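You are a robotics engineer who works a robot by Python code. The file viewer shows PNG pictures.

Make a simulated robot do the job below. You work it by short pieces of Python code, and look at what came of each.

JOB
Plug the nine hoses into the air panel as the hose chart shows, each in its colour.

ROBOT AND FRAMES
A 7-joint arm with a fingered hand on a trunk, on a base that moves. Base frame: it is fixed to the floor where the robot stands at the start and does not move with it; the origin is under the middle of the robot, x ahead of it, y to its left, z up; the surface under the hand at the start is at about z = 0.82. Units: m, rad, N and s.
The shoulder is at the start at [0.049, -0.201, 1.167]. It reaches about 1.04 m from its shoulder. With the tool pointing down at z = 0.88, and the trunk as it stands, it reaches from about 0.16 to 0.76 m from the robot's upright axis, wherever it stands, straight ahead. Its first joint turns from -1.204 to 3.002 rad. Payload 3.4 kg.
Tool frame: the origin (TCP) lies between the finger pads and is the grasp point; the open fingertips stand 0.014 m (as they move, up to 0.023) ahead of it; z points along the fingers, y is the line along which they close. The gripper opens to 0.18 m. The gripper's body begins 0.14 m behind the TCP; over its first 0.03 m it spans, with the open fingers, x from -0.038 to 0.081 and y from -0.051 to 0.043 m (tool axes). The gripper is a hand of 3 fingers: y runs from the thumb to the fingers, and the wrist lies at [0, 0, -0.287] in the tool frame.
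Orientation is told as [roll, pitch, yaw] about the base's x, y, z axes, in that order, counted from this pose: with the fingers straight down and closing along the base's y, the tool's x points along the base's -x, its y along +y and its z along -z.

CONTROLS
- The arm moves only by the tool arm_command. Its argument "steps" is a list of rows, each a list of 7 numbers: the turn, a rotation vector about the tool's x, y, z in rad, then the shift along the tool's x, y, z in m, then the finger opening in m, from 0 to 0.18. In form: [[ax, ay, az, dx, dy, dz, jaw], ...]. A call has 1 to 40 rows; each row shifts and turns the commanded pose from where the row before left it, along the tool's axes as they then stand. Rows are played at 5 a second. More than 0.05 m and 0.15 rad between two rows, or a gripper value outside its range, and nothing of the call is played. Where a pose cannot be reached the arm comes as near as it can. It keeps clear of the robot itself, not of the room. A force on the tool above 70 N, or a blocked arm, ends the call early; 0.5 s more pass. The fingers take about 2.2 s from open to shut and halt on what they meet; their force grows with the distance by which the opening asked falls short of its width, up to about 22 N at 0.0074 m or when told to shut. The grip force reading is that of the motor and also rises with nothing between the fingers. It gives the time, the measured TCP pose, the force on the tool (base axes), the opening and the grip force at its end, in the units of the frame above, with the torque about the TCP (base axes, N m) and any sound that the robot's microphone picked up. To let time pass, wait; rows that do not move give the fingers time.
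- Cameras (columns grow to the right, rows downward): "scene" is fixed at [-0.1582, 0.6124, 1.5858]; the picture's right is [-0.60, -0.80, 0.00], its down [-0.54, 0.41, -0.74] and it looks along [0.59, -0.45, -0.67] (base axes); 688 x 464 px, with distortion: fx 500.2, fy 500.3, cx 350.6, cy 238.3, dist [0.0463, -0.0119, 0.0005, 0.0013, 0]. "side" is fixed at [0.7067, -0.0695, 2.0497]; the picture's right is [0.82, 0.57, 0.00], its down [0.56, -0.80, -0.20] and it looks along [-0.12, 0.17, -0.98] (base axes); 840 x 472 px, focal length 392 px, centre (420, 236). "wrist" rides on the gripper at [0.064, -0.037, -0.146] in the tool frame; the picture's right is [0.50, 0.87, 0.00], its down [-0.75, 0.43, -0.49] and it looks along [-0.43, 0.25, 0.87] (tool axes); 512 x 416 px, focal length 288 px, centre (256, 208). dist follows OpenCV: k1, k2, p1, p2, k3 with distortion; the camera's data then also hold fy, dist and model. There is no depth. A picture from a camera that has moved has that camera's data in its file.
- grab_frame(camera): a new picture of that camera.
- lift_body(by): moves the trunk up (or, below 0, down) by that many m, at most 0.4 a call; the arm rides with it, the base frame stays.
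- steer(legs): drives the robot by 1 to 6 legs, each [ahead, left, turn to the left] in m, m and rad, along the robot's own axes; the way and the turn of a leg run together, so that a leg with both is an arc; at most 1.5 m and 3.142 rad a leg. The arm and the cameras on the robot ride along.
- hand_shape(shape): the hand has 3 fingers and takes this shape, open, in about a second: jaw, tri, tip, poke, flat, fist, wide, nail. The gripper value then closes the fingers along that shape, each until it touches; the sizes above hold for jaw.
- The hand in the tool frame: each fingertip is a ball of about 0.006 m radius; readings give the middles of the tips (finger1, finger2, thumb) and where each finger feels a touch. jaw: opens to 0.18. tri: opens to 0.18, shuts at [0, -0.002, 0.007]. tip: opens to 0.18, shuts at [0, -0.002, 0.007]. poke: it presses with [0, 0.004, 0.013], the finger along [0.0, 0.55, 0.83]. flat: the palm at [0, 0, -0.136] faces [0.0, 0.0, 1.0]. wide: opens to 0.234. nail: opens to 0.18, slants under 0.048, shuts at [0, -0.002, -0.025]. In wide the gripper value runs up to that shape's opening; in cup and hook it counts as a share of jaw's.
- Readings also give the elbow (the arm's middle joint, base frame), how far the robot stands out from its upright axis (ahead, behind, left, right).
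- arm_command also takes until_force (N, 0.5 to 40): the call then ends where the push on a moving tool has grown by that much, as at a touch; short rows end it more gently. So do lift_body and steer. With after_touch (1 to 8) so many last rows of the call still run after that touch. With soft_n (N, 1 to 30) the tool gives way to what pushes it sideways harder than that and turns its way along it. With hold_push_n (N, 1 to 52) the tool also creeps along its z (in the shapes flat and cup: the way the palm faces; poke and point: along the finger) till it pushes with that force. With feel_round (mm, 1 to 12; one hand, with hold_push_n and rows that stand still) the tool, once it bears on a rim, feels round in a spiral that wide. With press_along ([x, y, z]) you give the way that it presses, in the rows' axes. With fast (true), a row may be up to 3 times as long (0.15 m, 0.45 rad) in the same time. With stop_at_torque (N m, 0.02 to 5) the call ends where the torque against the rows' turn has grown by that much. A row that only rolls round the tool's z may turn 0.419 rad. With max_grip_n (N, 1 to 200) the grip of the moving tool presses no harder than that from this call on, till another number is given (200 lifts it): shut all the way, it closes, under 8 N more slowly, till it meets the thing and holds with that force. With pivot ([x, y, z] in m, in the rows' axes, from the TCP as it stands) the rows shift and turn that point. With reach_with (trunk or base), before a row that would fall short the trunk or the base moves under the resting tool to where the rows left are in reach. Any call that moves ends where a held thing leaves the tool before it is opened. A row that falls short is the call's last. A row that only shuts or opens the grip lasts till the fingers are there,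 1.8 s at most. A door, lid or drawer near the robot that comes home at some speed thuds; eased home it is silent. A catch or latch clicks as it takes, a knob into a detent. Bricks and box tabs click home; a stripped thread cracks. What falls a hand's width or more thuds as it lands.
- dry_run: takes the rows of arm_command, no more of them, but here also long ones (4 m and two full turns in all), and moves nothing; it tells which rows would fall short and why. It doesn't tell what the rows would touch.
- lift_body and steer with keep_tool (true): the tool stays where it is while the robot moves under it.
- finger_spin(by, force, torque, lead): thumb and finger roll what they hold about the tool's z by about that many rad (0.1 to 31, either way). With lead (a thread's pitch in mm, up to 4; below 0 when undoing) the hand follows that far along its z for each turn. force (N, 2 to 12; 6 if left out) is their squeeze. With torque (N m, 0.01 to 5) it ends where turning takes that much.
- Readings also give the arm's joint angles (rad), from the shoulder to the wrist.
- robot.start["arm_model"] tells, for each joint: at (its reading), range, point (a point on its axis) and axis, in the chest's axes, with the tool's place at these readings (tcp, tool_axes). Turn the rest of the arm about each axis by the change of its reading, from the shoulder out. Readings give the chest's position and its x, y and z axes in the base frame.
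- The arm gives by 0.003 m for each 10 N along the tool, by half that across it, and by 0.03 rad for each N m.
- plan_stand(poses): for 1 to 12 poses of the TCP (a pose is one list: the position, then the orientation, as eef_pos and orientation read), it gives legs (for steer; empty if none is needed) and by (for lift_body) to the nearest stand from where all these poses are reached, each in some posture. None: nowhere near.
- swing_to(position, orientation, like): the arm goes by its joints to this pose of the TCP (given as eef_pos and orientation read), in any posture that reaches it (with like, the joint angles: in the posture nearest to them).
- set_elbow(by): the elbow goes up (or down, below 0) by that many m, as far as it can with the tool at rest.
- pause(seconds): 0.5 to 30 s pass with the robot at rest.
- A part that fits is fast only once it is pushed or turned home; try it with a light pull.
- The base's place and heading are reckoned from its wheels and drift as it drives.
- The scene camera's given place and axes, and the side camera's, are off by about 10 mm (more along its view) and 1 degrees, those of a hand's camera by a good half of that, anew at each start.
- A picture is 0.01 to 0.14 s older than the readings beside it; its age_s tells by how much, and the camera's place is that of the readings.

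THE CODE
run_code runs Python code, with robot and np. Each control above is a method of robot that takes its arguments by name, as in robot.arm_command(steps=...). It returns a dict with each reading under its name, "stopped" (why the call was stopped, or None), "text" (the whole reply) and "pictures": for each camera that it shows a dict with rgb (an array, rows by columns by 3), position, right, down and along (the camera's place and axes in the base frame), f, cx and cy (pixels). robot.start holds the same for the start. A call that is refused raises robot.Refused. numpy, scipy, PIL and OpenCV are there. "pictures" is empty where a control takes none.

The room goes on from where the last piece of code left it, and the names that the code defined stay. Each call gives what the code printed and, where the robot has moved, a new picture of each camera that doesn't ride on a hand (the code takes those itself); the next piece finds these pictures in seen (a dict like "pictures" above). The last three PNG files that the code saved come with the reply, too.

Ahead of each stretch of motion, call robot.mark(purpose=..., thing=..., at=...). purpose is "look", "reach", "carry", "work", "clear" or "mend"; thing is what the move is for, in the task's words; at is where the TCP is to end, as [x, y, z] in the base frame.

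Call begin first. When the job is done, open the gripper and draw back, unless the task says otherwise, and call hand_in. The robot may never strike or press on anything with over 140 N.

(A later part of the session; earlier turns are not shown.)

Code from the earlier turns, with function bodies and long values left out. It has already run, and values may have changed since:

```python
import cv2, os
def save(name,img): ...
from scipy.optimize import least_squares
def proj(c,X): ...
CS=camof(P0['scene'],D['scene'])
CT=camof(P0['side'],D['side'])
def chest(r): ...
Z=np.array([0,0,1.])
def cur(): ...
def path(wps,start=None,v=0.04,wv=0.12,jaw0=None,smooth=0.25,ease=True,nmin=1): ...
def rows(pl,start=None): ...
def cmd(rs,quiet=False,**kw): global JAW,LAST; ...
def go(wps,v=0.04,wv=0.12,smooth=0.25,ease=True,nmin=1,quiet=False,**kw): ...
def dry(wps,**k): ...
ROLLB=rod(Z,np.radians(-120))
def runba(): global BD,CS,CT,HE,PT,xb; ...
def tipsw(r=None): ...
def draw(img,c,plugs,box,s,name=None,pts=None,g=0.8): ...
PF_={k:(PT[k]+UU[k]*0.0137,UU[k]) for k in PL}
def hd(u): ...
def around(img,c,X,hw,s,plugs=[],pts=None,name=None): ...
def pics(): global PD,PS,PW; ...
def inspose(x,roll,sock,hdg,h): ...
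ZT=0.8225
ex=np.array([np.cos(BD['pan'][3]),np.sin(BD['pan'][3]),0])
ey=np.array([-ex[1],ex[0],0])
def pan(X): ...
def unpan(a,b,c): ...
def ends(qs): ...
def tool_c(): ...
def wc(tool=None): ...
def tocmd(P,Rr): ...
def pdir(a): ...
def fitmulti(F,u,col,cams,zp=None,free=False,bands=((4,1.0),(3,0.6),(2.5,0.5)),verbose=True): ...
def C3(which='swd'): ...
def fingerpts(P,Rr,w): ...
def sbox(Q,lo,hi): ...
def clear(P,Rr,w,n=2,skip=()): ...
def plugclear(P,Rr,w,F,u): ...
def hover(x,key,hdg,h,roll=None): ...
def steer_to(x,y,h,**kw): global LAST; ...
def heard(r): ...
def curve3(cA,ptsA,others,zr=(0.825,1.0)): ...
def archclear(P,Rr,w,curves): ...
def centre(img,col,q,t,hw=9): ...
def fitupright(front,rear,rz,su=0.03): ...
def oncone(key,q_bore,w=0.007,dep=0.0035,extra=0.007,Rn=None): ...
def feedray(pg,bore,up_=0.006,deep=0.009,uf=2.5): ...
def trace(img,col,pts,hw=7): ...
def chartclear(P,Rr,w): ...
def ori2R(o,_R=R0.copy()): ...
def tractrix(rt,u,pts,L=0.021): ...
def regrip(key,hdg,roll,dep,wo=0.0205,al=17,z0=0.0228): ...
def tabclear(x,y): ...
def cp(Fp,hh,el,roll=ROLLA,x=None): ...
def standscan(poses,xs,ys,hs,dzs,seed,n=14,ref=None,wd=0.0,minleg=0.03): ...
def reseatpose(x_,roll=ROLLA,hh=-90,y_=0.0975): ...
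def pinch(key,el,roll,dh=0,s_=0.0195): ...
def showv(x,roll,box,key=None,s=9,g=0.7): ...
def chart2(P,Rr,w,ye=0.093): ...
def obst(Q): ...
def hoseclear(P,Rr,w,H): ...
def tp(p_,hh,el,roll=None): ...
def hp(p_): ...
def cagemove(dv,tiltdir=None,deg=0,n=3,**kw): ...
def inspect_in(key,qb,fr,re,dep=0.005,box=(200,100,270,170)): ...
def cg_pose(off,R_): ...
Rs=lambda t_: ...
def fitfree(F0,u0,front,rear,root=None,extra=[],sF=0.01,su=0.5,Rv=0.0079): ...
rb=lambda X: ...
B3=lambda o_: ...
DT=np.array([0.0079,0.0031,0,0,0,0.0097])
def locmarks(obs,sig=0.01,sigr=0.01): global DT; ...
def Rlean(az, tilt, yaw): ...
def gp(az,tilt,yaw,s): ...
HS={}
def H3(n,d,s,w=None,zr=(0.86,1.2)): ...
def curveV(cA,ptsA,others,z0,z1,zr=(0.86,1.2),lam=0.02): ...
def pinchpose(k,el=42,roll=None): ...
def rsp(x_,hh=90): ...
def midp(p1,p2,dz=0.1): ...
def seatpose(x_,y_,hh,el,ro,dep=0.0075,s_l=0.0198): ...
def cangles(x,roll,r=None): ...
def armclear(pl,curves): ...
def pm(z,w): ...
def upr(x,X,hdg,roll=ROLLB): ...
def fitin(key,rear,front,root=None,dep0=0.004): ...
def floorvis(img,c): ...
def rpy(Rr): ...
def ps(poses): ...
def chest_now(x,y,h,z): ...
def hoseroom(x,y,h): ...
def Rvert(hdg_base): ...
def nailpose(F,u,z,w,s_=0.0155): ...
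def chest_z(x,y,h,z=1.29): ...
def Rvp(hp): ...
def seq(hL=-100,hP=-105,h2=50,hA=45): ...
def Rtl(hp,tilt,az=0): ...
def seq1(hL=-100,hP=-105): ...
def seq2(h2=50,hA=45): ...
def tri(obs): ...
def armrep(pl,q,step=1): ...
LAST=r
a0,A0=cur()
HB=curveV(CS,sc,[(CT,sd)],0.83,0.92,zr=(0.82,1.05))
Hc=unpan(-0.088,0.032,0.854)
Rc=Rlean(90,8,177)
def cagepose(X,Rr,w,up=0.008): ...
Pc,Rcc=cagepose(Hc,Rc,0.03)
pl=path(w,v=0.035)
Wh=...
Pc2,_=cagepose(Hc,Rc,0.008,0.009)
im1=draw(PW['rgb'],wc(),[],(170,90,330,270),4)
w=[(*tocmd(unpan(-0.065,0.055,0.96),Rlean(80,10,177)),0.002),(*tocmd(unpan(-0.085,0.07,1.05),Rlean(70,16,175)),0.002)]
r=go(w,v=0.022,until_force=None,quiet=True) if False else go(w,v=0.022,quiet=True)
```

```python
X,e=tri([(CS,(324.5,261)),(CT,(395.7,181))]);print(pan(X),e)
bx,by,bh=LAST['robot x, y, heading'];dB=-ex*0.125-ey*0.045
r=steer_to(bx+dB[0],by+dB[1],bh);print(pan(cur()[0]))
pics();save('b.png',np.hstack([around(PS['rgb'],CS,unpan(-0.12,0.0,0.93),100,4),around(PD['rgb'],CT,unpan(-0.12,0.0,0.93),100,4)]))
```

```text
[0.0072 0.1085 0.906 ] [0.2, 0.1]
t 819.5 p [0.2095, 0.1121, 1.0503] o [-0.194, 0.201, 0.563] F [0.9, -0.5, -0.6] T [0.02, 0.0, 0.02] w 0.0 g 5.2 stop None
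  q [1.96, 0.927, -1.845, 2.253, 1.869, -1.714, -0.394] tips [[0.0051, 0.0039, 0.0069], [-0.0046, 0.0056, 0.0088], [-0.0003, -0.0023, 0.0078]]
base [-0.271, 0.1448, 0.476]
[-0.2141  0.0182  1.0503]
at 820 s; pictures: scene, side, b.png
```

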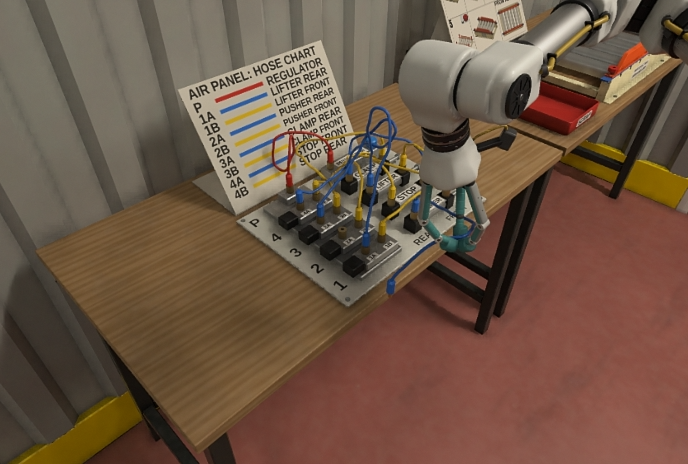

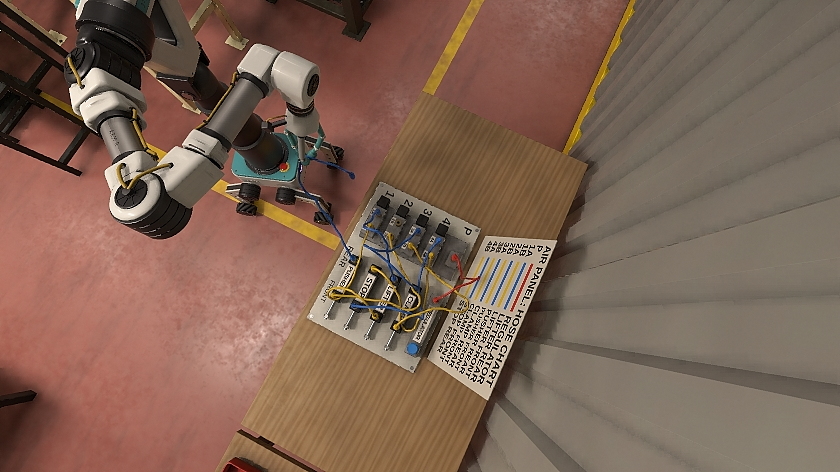

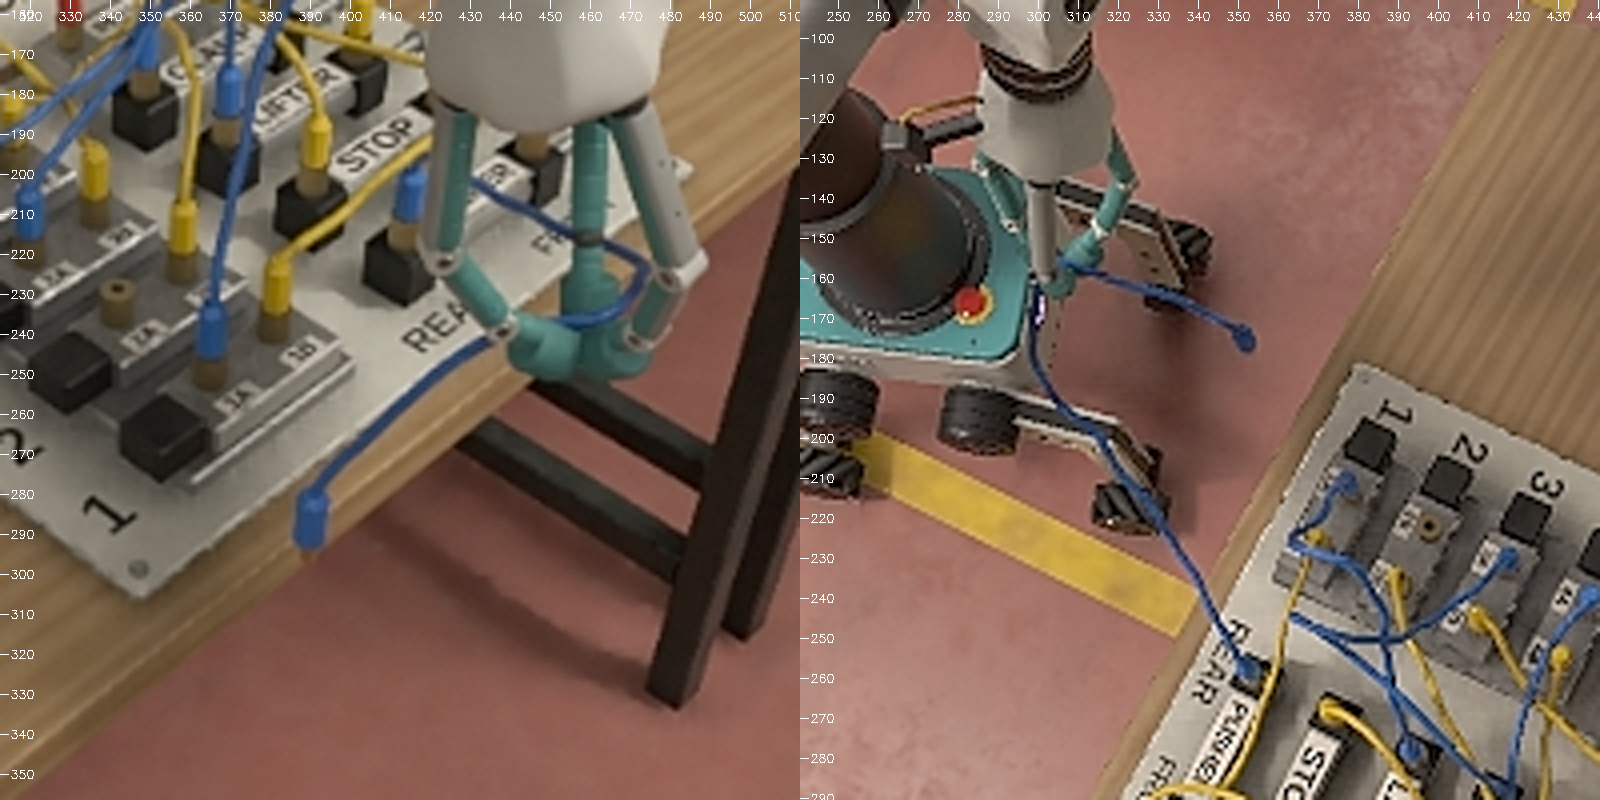

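```python
X,e=tri([(CS,(390,285)),(CT,(351.5,175.3))]);print(pan(X),e)
Wh=[(unpan(-0.235,-0.005,0.95),Rlean(70,18,192)),(unpan(-0.228,-0.02,0.84),Rlean(80,18,195)),(unpan(-0.185,-0.035,0.735),Rlean(110,16,190))]
w=[(*tocmd(*W),0.002) for W in Wh]
r=dry(w,v=0.022);assert 'every row' in r['text']
r=go(w,v=0.022,quiet=True);print(r['contact_force'],r['joint angles'],heard(r))
pics();save('b.png',np.hstack([around(PS['rgb'],CS,unpan(-0.12,0.0,0.73),100,4),around(PD['rgb'],CT,unpan(-0.12,0.0,0.73),100,4)]))
save('c.png',cv2.resize(PW['rgb'],None,fx=2,fy=2,interpolation=cv2.INTER_CUBIC))
```

```text
[-0.1231  0.0655  0.9054] [0.1, 0.1]
18 every row is in reach
fingertips at the last pose, as now bent (base frame): [[0.236, 0.054, 0.728], [0.241, 0.063, 0.724], [0.244, 0.053, 0.728]]
[0.7, -1.0, -0.4] [1.337, 0.942, -2.133, 2.098, 0.923, -1.302, -0.546] []
at 824 s; pictures: scene, side, b.png, c.png
```

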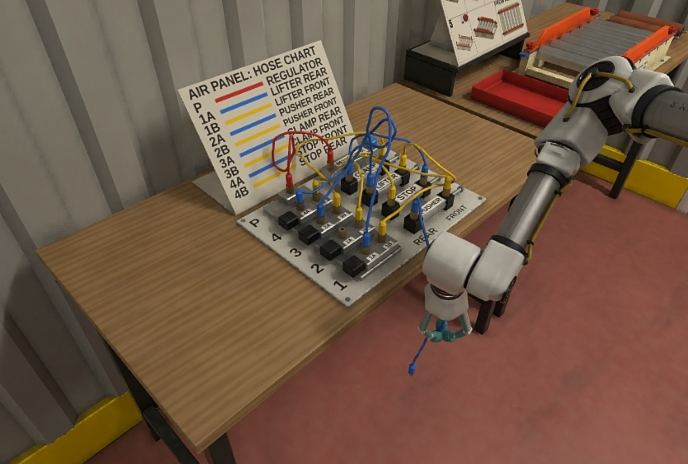

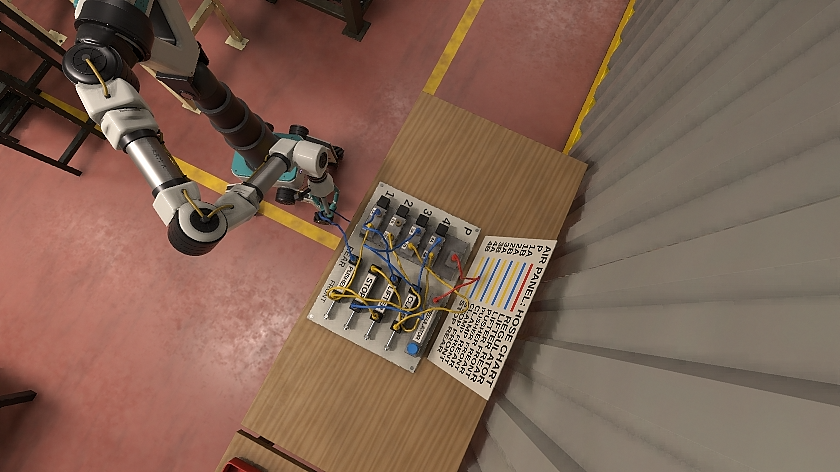

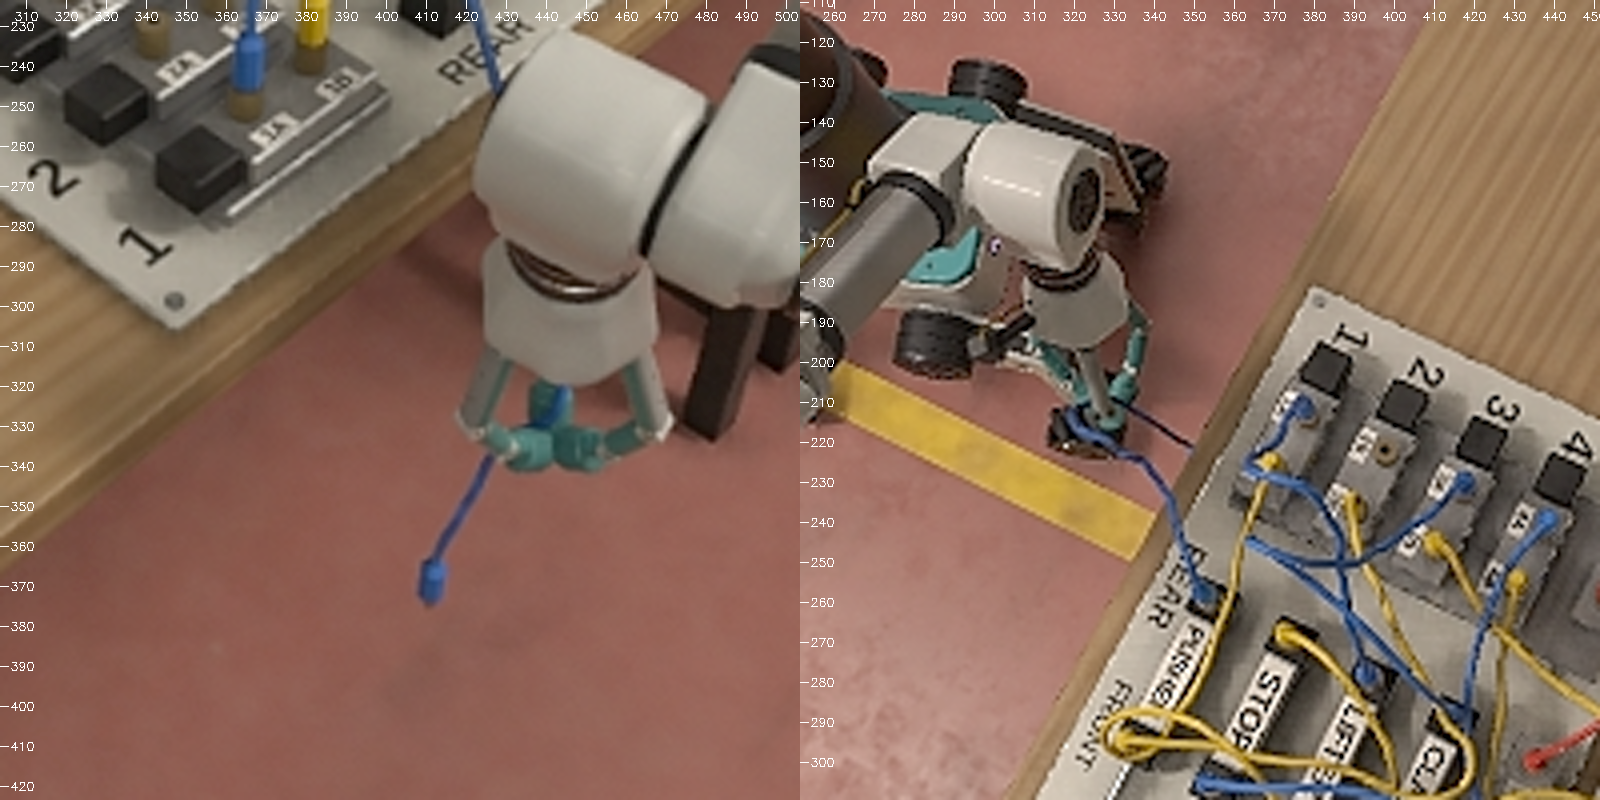

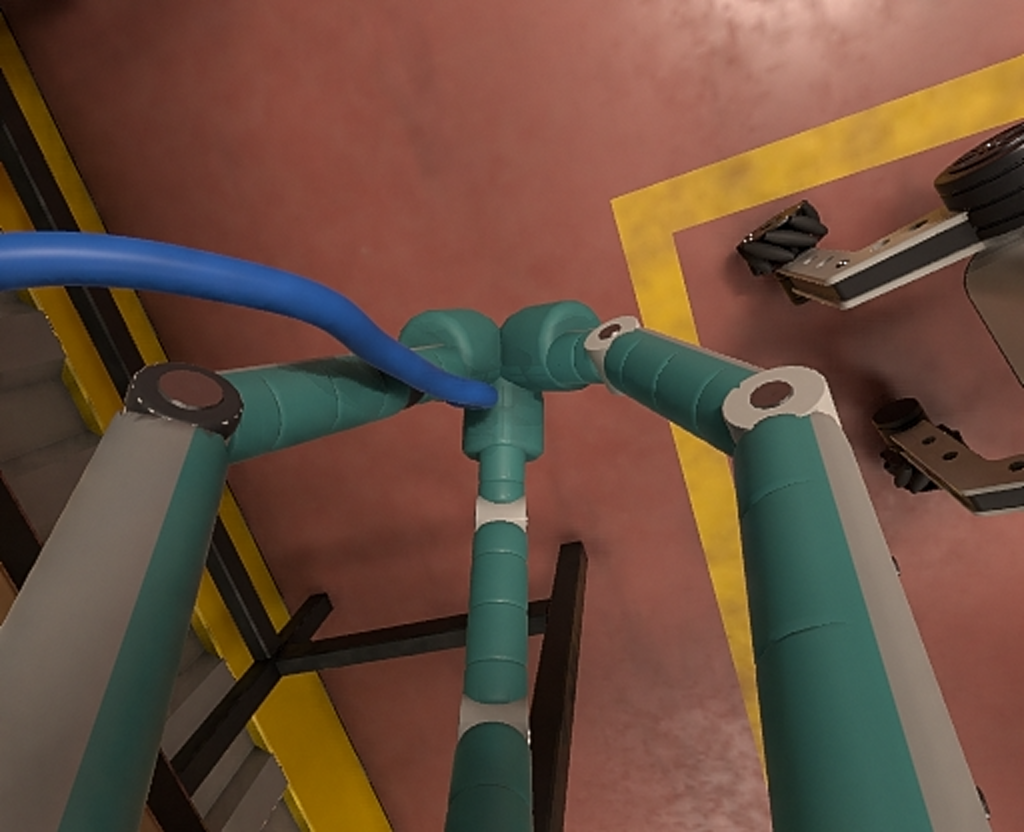

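```python
robot.mark(purpose='clear',thing='free end of the last blue hose',at=[float(v) for v in unpan(-0.19,0.05,0.745)])
a0,A0=cur()
w=[(a0+Z*0.004,A0,0.03),(a0+Z*0.022+ey*0.025,A0,0.04),(*tocmd(unpan(-0.19,0.055,0.75),Rlean(125,20,180)),0.04)]
r=dry(w,v=0.014);assert 'every row' in r['text']
pl=[(a0,A0,0.015),(a0+Z*0.002,A0,0.03)]+path(w[1:],start=(a0+Z*0.002,A0),jaw0=0.03,v=0.014)
r=cmd(rows(pl),max_grip_n=9,quiet=True);print(r['contact_force'],r['gripper_width'],heard(r),r['clock'])
pics();save('b.png',np.hstack([around(PS['rgb'],CS,unpan(-0.12,0.0,0.68),100,4),around(PD['rgb'],CT,unpan(-0.12,0.0,0.73),100,4)]))
save('c.png',cv2.resize(PW['rgb'],None,fx=2,fy=2,interpolation=cv2.INTER_CUBIC))
```

```text
10 every row is in reach
fingertips at the last pose, as now bent (base frame): [[0.219, 0.144, 0.742], [0.225, 0.15, 0.741], [0.227, 0.142, 0.744]]
[1.5, -0.7, 0.2] 0.0382 [] 828.0
at 830 s; pictures: scene, side, b.png, c.png
```

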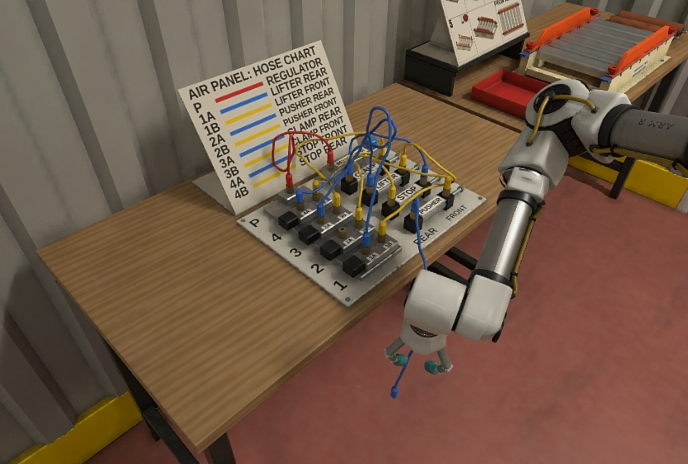

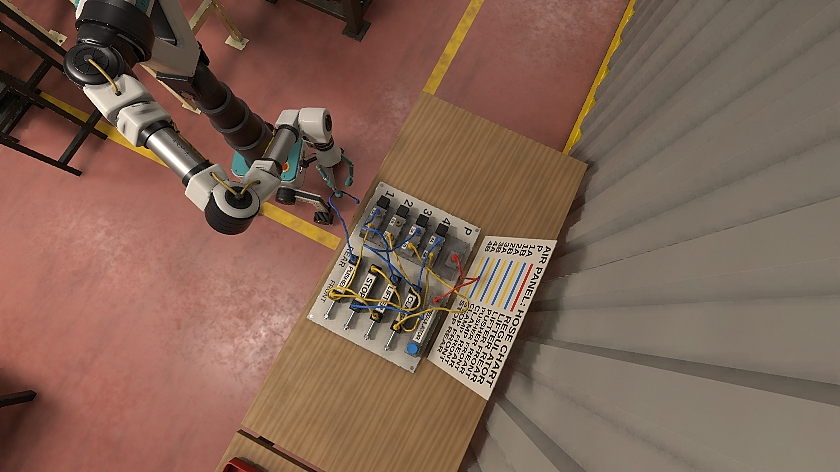

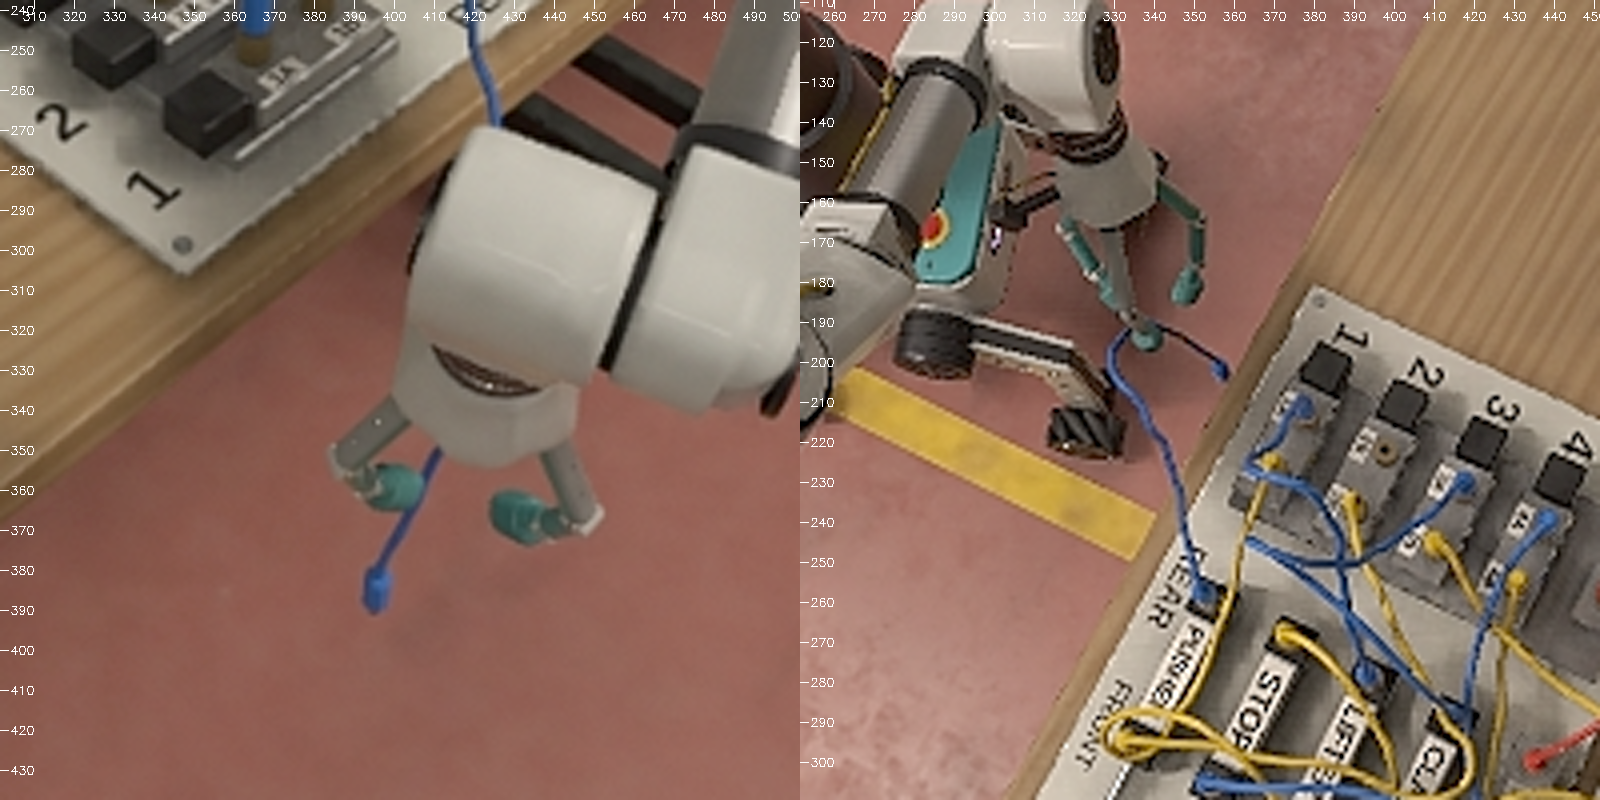

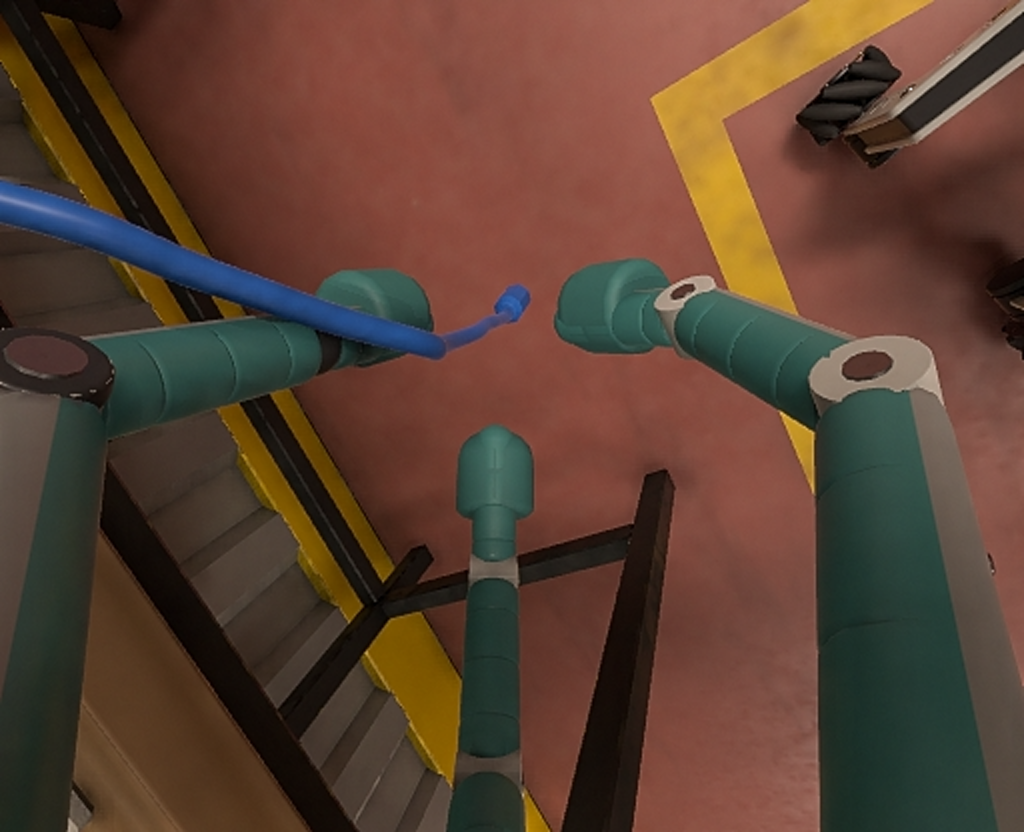

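```python
X,e=tri([(CS,(395.5,385)),(CT,(356.5,202))]);print('plug',pan(X),e,proj(wc(),X),'tool',pan(tool_c()[0]))
sd=[(356,201),(350,196),(344,192.5),(338,191),(333,193),(330,199),(332,206),(337,212),(342,220),(346,230),(348.5,243),(351,254),(353,257)]
wr=[(253,157),(238,165),(226,172),(219,175),(200,168),(170,160),(140,148),(100,133),(60,118),(0,100)]
C_=curve3(CT,sd[:8],[(wc(),wr)],zr=(0.55,0.9));print(np.c_[pan(C_[:,:3]),C_[:,3]].round(3))
print(pan(tipsw()+DT[:3]).round(3))
```

```text
plug [-0.156   0.0569  0.599 ] [0.5, 0.3] [267.1215 158.6364] tool [-0.1899  0.0562  0.7495]
[[-0.141  0.048  0.661  0.081]
 [-0.158  0.047  0.701  0.134]
 [-0.178  0.045  0.717  0.091]
 [-0.178  0.028  0.782  0.08 ]
 [-0.178  0.007  0.816  0.394]
 [-0.174 -0.016  0.823 42.322]
 [-0.162 -0.032  0.808 61.045]
 [-0.142 -0.041  0.795 47.071]]
[[-0.215  0.053  0.736]
 [-0.175  0.076  0.738]
 [-0.176  0.031  0.751]]
at 830 s; pictures: none, as the robot has not moved
```

```python
def fpts():
    a,A=tool_c();fp=fingerpts(a,A,LAST['gripper_width']);return list(a+np.array(LAST['fingertips'])@A.T)+[fp[i,:3] for i in (8,16,32,40,56,64)]
old=(PW,PS,PD);pics()
save('a.png',np.hstack([around(PS['rgb'],CS,tool_c()[0],45,8,pts=fpts()),around(PD['rgb'],CT,tool_c()[0],36,10,pts=fpts())]))
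save('b.png',np.hstack([draw(old[0]['rgb'],wc(),[],(200,120,300,200),7),draw(PW['rgb'],wc(),[],(200,120,300,200),7)]))
```

```text
at 830 s; pictures: a.png, b.png
```

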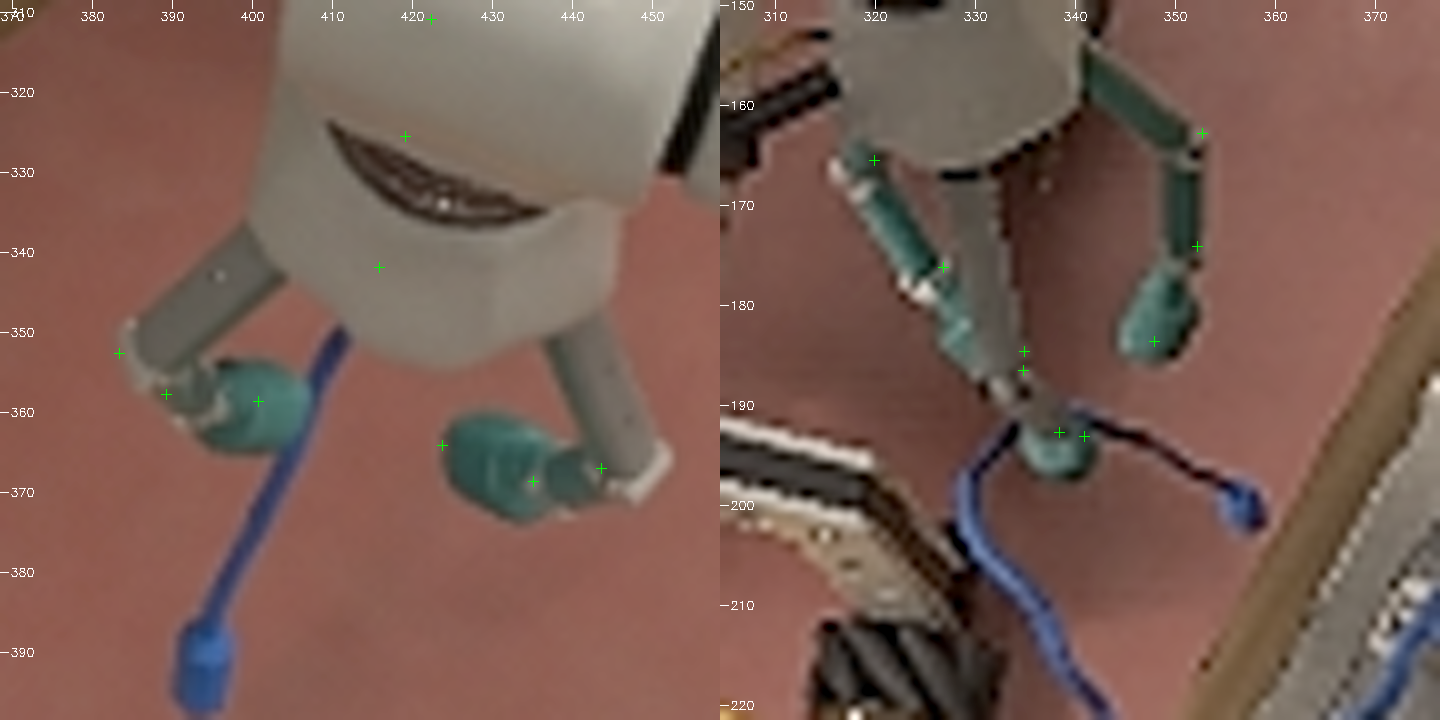

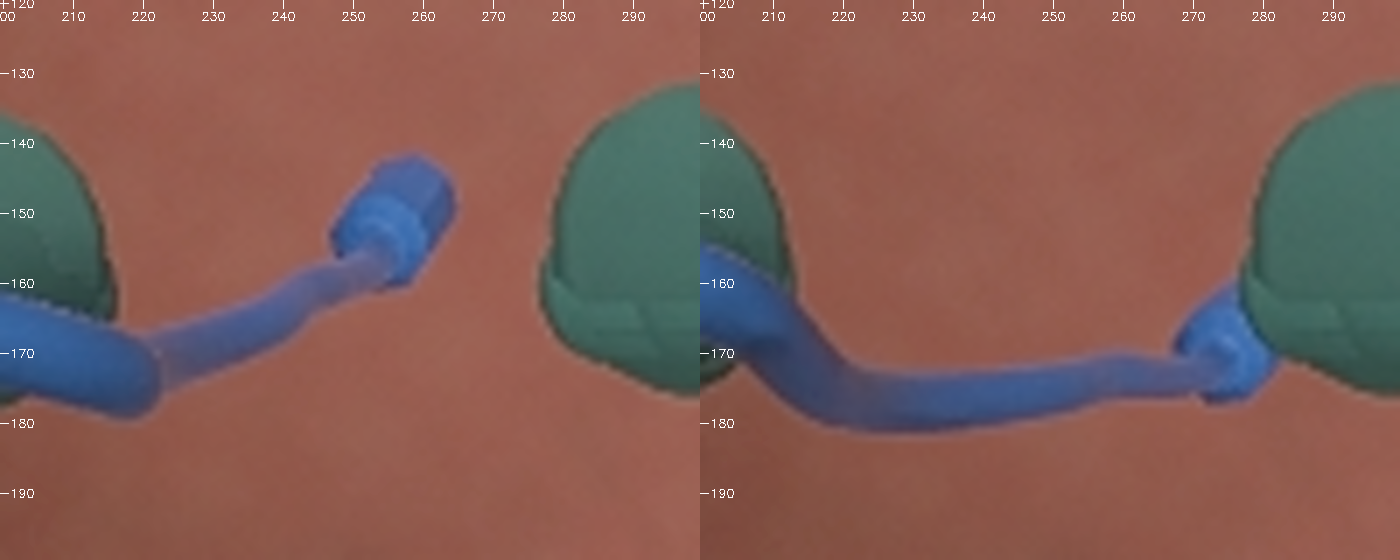

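```python
a,A=tool_c();Xk=a-A[:,2]*0.074
s=least_squares(lambda d:np.r_[proj(CS,Xk+np.r_[d,0])-proj(CS,Xk)-[4,1],proj(CT,Xk+np.r_[d,0])-proj(CT,Xk)-[-2,2]],[0,0],x_scale=0.001);print(s.x*1000,s.fun.round(1));DT[:2]+=s.x
w=[(*tocmd(unpan(-0.185,0.025,0.735),Rlean(120,20,228)),0.044)]
r=dry(w,v=0.008,wv=0.1);assert 'every row' in r['text']
r=go(w,v=0.008,wv=0.1,quiet=True);print(r['contact_force'],r['joint angles'],r['clock'])
pics();save('b.png',np.hstack([around(PS['rgb'],CS,unpan(-0.12,0.0,0.68),100,4),around(PD['rgb'],CT,unpan(-0.12,0.0,0.73),100,4)]))
save('c.png',cv2.resize(PW['rgb'],None,fx=2,fy=2,interpolation=cv2.INTER_CUBIC))
```

```text
[-4.7255 -5.9558] [ 0.1 -0.9 -0.2 -1.4]
11 every row is in reach
fingertips at the last pose, as now bent (base frame): [[0.224, 0.098, 0.731], [0.229, 0.142, 0.72], [0.265, 0.119, 0.736]]
[0.9, -0.4, 0.4] [1.379, 0.74, -2.182, 2.058, 0.93, -1.367, -1.031] 833.1
at 833 s; pictures: scene, side, b.png, c.png
```

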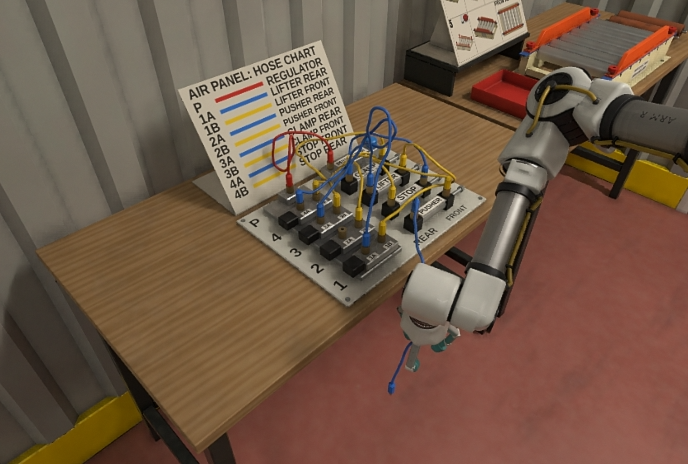

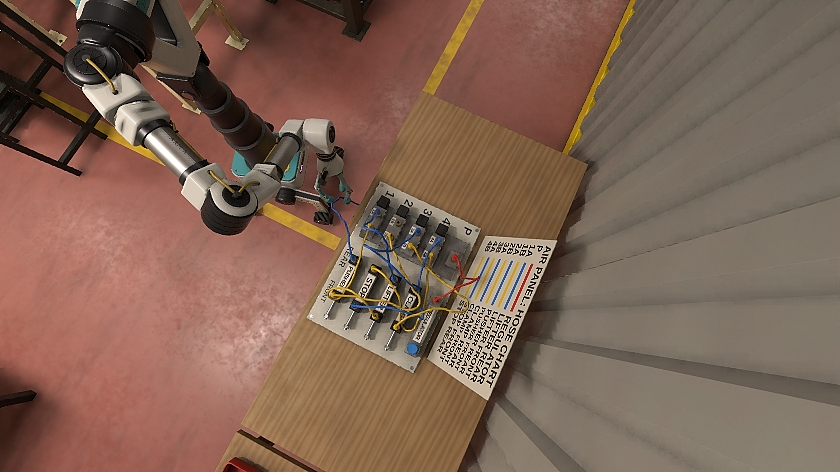

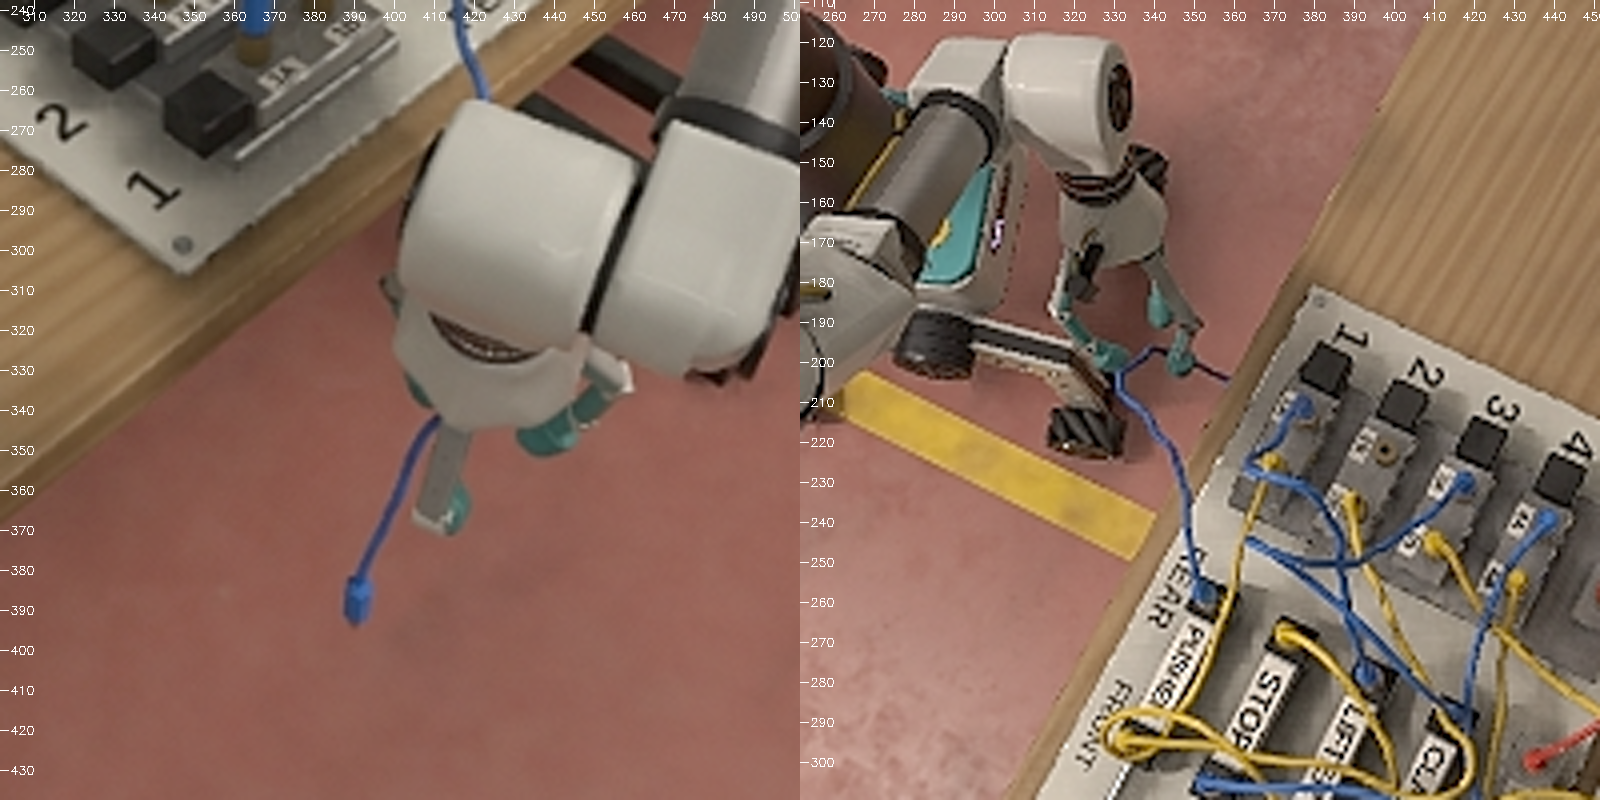

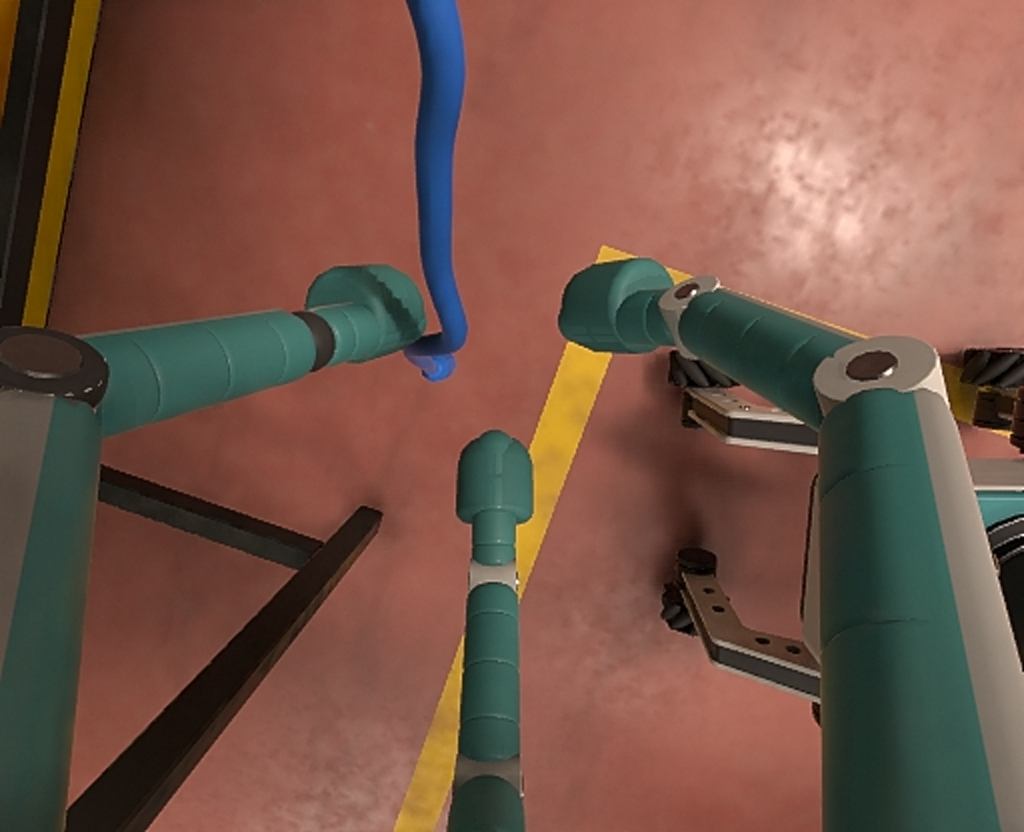

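```python
pics();g=robot.grab_frame(camera='wrist');PW2=g['pictures']['wrist']
save('a.png',np.hstack([draw(PW['rgb'],wc(),[],(180,130,260,210),9),draw(PW2['rgb'],wc(),[],(180,130,260,210),9)]))
save('b.png',np.hstack([draw(PS['rgb'],CS,[],(370,335,440,405),10),draw(PD['rgb'],CT,[],(310,175,380,245),10)]))
```

```text
at 833 s; pictures: a.png, b.png
```

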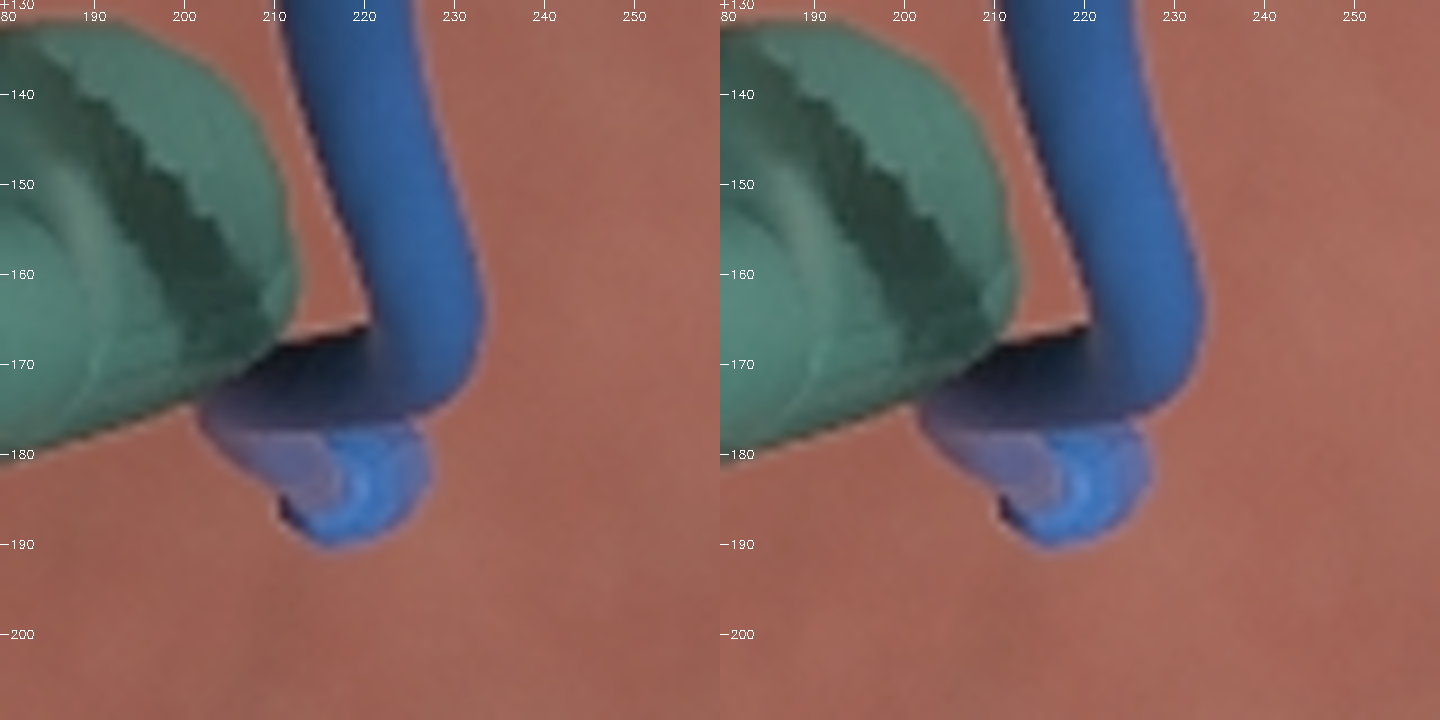

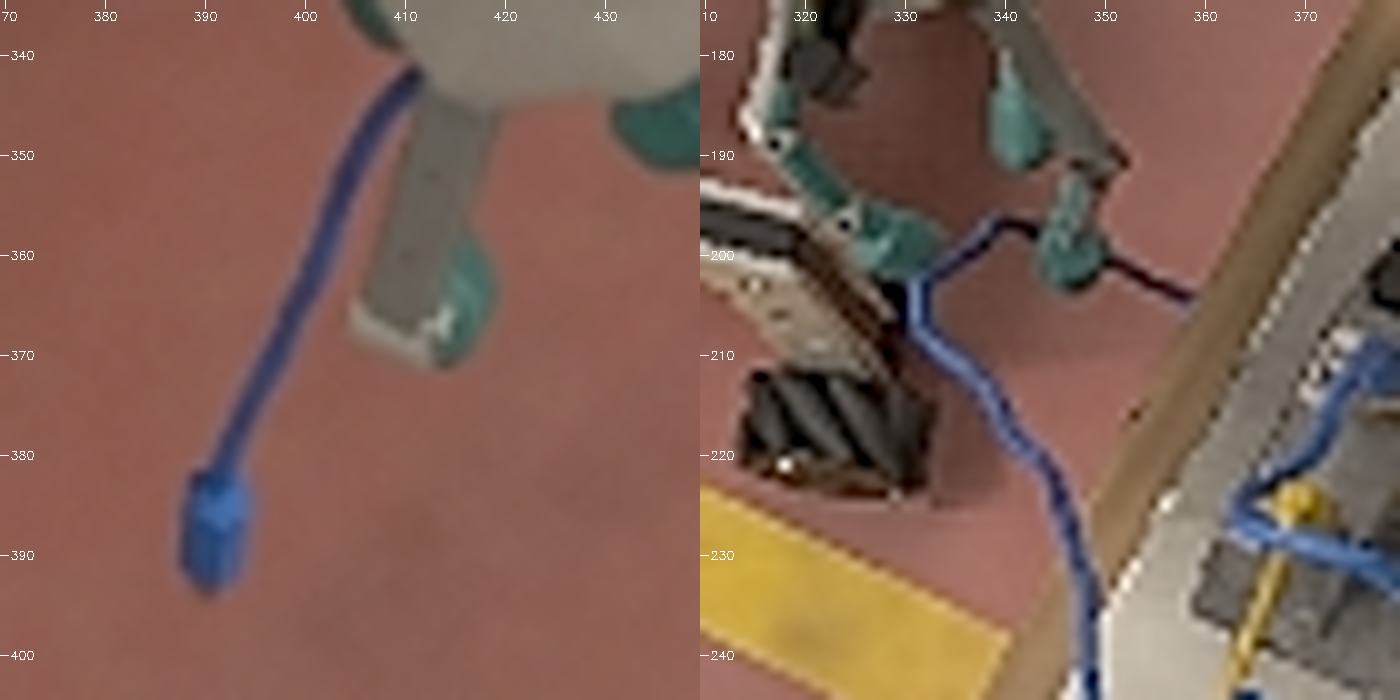

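```python
Rq,e=tri([(CS,(391.3,383.2)),(wc(),(215.7,184))]);print('root',pan(Rq),e)
F,u=fitmulti(Rq-Z*0.031,-Z+1e-3*ex,'B',C3('s'),free=False,zp=Rq[2]-0.031,bands=((3,0.8),)) if False else (Rq-Z*0.031,-Z)
print(proj(CS,F),proj(wc(),F))
sc=[(391.3,383.2),(393.5,377),(397,370),(400.5,362.5),(403,355),(406,348),(411,342)]
sdl=[(362,206),(358.5,204),(350,200.5),(340,196.5),(335,200),(331,203),(331.5,207.5),(337,212),(341,218),(345,223),(348,235),(349,245),(351,254),(353,257)]
wr=[(215.7,184),(209,180),(205,175),(215,172),(226,170),(227,162),(222,146),(218,128),(217,90),(221,45),(216,0)]
C1=curve3(CS,sc,[(CT,sdl),(wc(),wr)],zr=(0.58,0.8));print(np.c_[pan(C1[:,:3]),C1[:,3]].round(3))
C2=curve3(CT,sdl[3:8],[(wc(),wr)],zr=(0.7,0.9));print(np.c_[pan(C2[:,:3]),C2[:,3]].round(3))
```

```text
root [-0.1443  0.0535  0.5881] [0.4, 0.9]
[390.7749 390.9235] [220.199  181.4062]
[[-0.143  0.053  0.587  0.732]
 [-0.144  0.049  0.608  0.741]
 [-0.148  0.045  0.635  0.366]
 [-0.151  0.04   0.662  0.201]
 [-0.151  0.034  0.684  0.467]
 [-0.154  0.031  0.709  3.877]
 [-0.162  0.027  0.733  0.883]]
[[-0.173  0.02   0.75   0.143]
 [-0.17  -0.006  0.788  0.223]
 [-0.169 -0.025  0.811  0.351]
 [-0.165 -0.035  0.796 10.381]
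 [-0.156 -0.034  0.751  0.202]]
at 833 s; pictures: none, as the robot has not moved
```

```python
HB=np.array([unpan(*p) for p in [(-0.144,0.0535,0.588),(-0.144,0.049,0.608),(-0.148,0.045,0.635),(-0.151,0.04,0.662),(-0.152,0.034,0.69),(-0.162,0.027,0.733),(-0.173,0.02,0.75),(-0.17,-0.006,0.788),(-0.169,-0.025,0.811),(-0.14,-0.045,0.86),(-0.09,-0.075,0.92),(-0.03,-0.12,0.935),(0,-0.16,0.92)]])
xg2=np.array([0,-np.tan(np.radians(19))*(0.0235-0.007),0.0235,np.radians(19),0,0]);HG=115
Pg,Rg=inspose(xg2,ROLLB,Rq-Z*0.046,HG+hd(ex),0);print(pan(Pg),plugclear(Pg,Rg,0.04,Rq-Z*0.031,-Z),hoseclear(Pg,Rg,0.04,HB),archclear(Pg,Rg,0.04,{'h':HB}))
def tabgap(P,Rr,w):
    fp=fingerpts(P,Rr,w);Q=pan(fp[:,:3]);return round(float((sbox(Q,(-0.087,-0.8,0.73),(0.5,0.47,ZT))-fp[:,3]).min()),3)
Wg=[(unpan(-0.2,0.09,0.72),Rlean(120,20,208)),(unpan(-0.182,0.122,0.655),Rlean(118,20,152)),(Pg+Z*0.045+pdir(HG)*0.04,Rg),(Pg+Z*0.032-pdir(70)*0.004,Rg)]
w=[(*tocmd(*W),j) for W,j in zip(Wg,(0.036,0.036,0.04,0.04))]
r=dry(w,v=0.02,wv=0.13);pl=path(w,v=0.02,wv=0.13)
print([(archclear(p+DT[:3],R,j,{'h':HB})[0],tabgap(p+DT[:3],R,j)) for p,R,j in pl],tabgap(Pg,Rg,0.04))
ch=chest(LAST);q=armrep(pl+[(*tocmd(Pg,Rg),0)],np.array(LAST['joint angles']),5)
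for h_ in (20,30,40,50,60):
    P_,R_=hover(xg2,'2A',h_,-0.018);print(h_,clear(P_,R_,0.018,2,skip=('2A',)),archclear(P_,R_,0.018,HS))
```

```text
[-0.1453  0.0556  0.5812] [11.1 12.2 12.2] [24.1 17.9 18.4] (0.018, 'h', 24)
21 every row is in reach
fingertips at the last pose, as now bent (base frame): [[0.259, 0.174, 0.597], [0.301, 0.154, 0.61], [0.26, 0.127, 0.611]]
[(-0.006, 0.041), (0.002, 0.047), (0.018, 0.054), (0.032, 0.061), (0.038, 0.066), (0.037, 0.069), (0.036, 0.072), (0.036, 0.076), (0.037, 0.068), (0.039, 0.06), (0.043, 0.052), (0.046, 0.045), (0.045, 0.039), (0.042, 0.033), (0.039, 0.028), (0.034, 0.024), (0.03, 0.022), (0.021, 0.02), (0.013, 0.017), (0.014, 0.015), (0.015, 0.014)] 0.028
[-0.19  0.03  0.73] el [-0.26 -0.21  1.17] wr [-0.23  0.12  1.  ] [ 1.23  0.76 -2.    2.03  0.89 -1.47 -1.06] 0.48 0.207
[-0.2   0.1   0.71] el [-0.24 -0.15  1.14] wr [-0.24  0.18  0.98] [ 1.2   0.58 -2.    1.9   0.92 -1.46 -0.49] 0.55 0.208
[-0.18  0.12  0.67] el [-0.25 -0.12  1.11] wr [-0.23  0.2   0.94] [ 1.12  0.5  -1.97  1.73  0.9  -1.42  0.07] 0.59 0.204
[-0.17  0.1   0.63] el [-0.27 -0.13  1.09] wr [-0.21  0.19  0.91] [ 1.01  0.51 -1.87  1.62  0.85 -1.39  0.57] 0.61 0.187
[-0.15  0.05  0.61] el [-0.28 -0.16  1.08] wr [-0.19  0.14  0.88] [ 0.97  0.59 -1.85  1.57  0.82 -1.32  0.67] 0.69 0.158
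[-0.14  0.05  0.58] el [-0.29 -0.14  1.06] wr [-0.18  0.14  0.85] [ 0.93  0.54 -1.86  1.46  0.81 -1.26  0.65] 0.71 0.161
20 [(7.5, '2B', 'f2', 5), (9.8, '3A', 'f1', 9)] (0.013, '2B', 30)
30 [(8.9, '2B', 'f2', 5), (18.5, '3A', 'f1', 9)] (0.015, '2B', 30)
40 [(11.8, '2B', 'f2', 5), (20.0, 'valve1', 'f1', 0)] (0.018, '2B', 29)
50 [(15.7, '2B', 'f2', 5), (20.0, 'valve1', 'f1', 0)] (0.022, '2B', 29)
60 [(19.9, '2B', 'f2', 4), (20.0, 'valve1', 'f1', 0)] (0.022, '3A', 36)
at 833 s; pictures: scene, side
```

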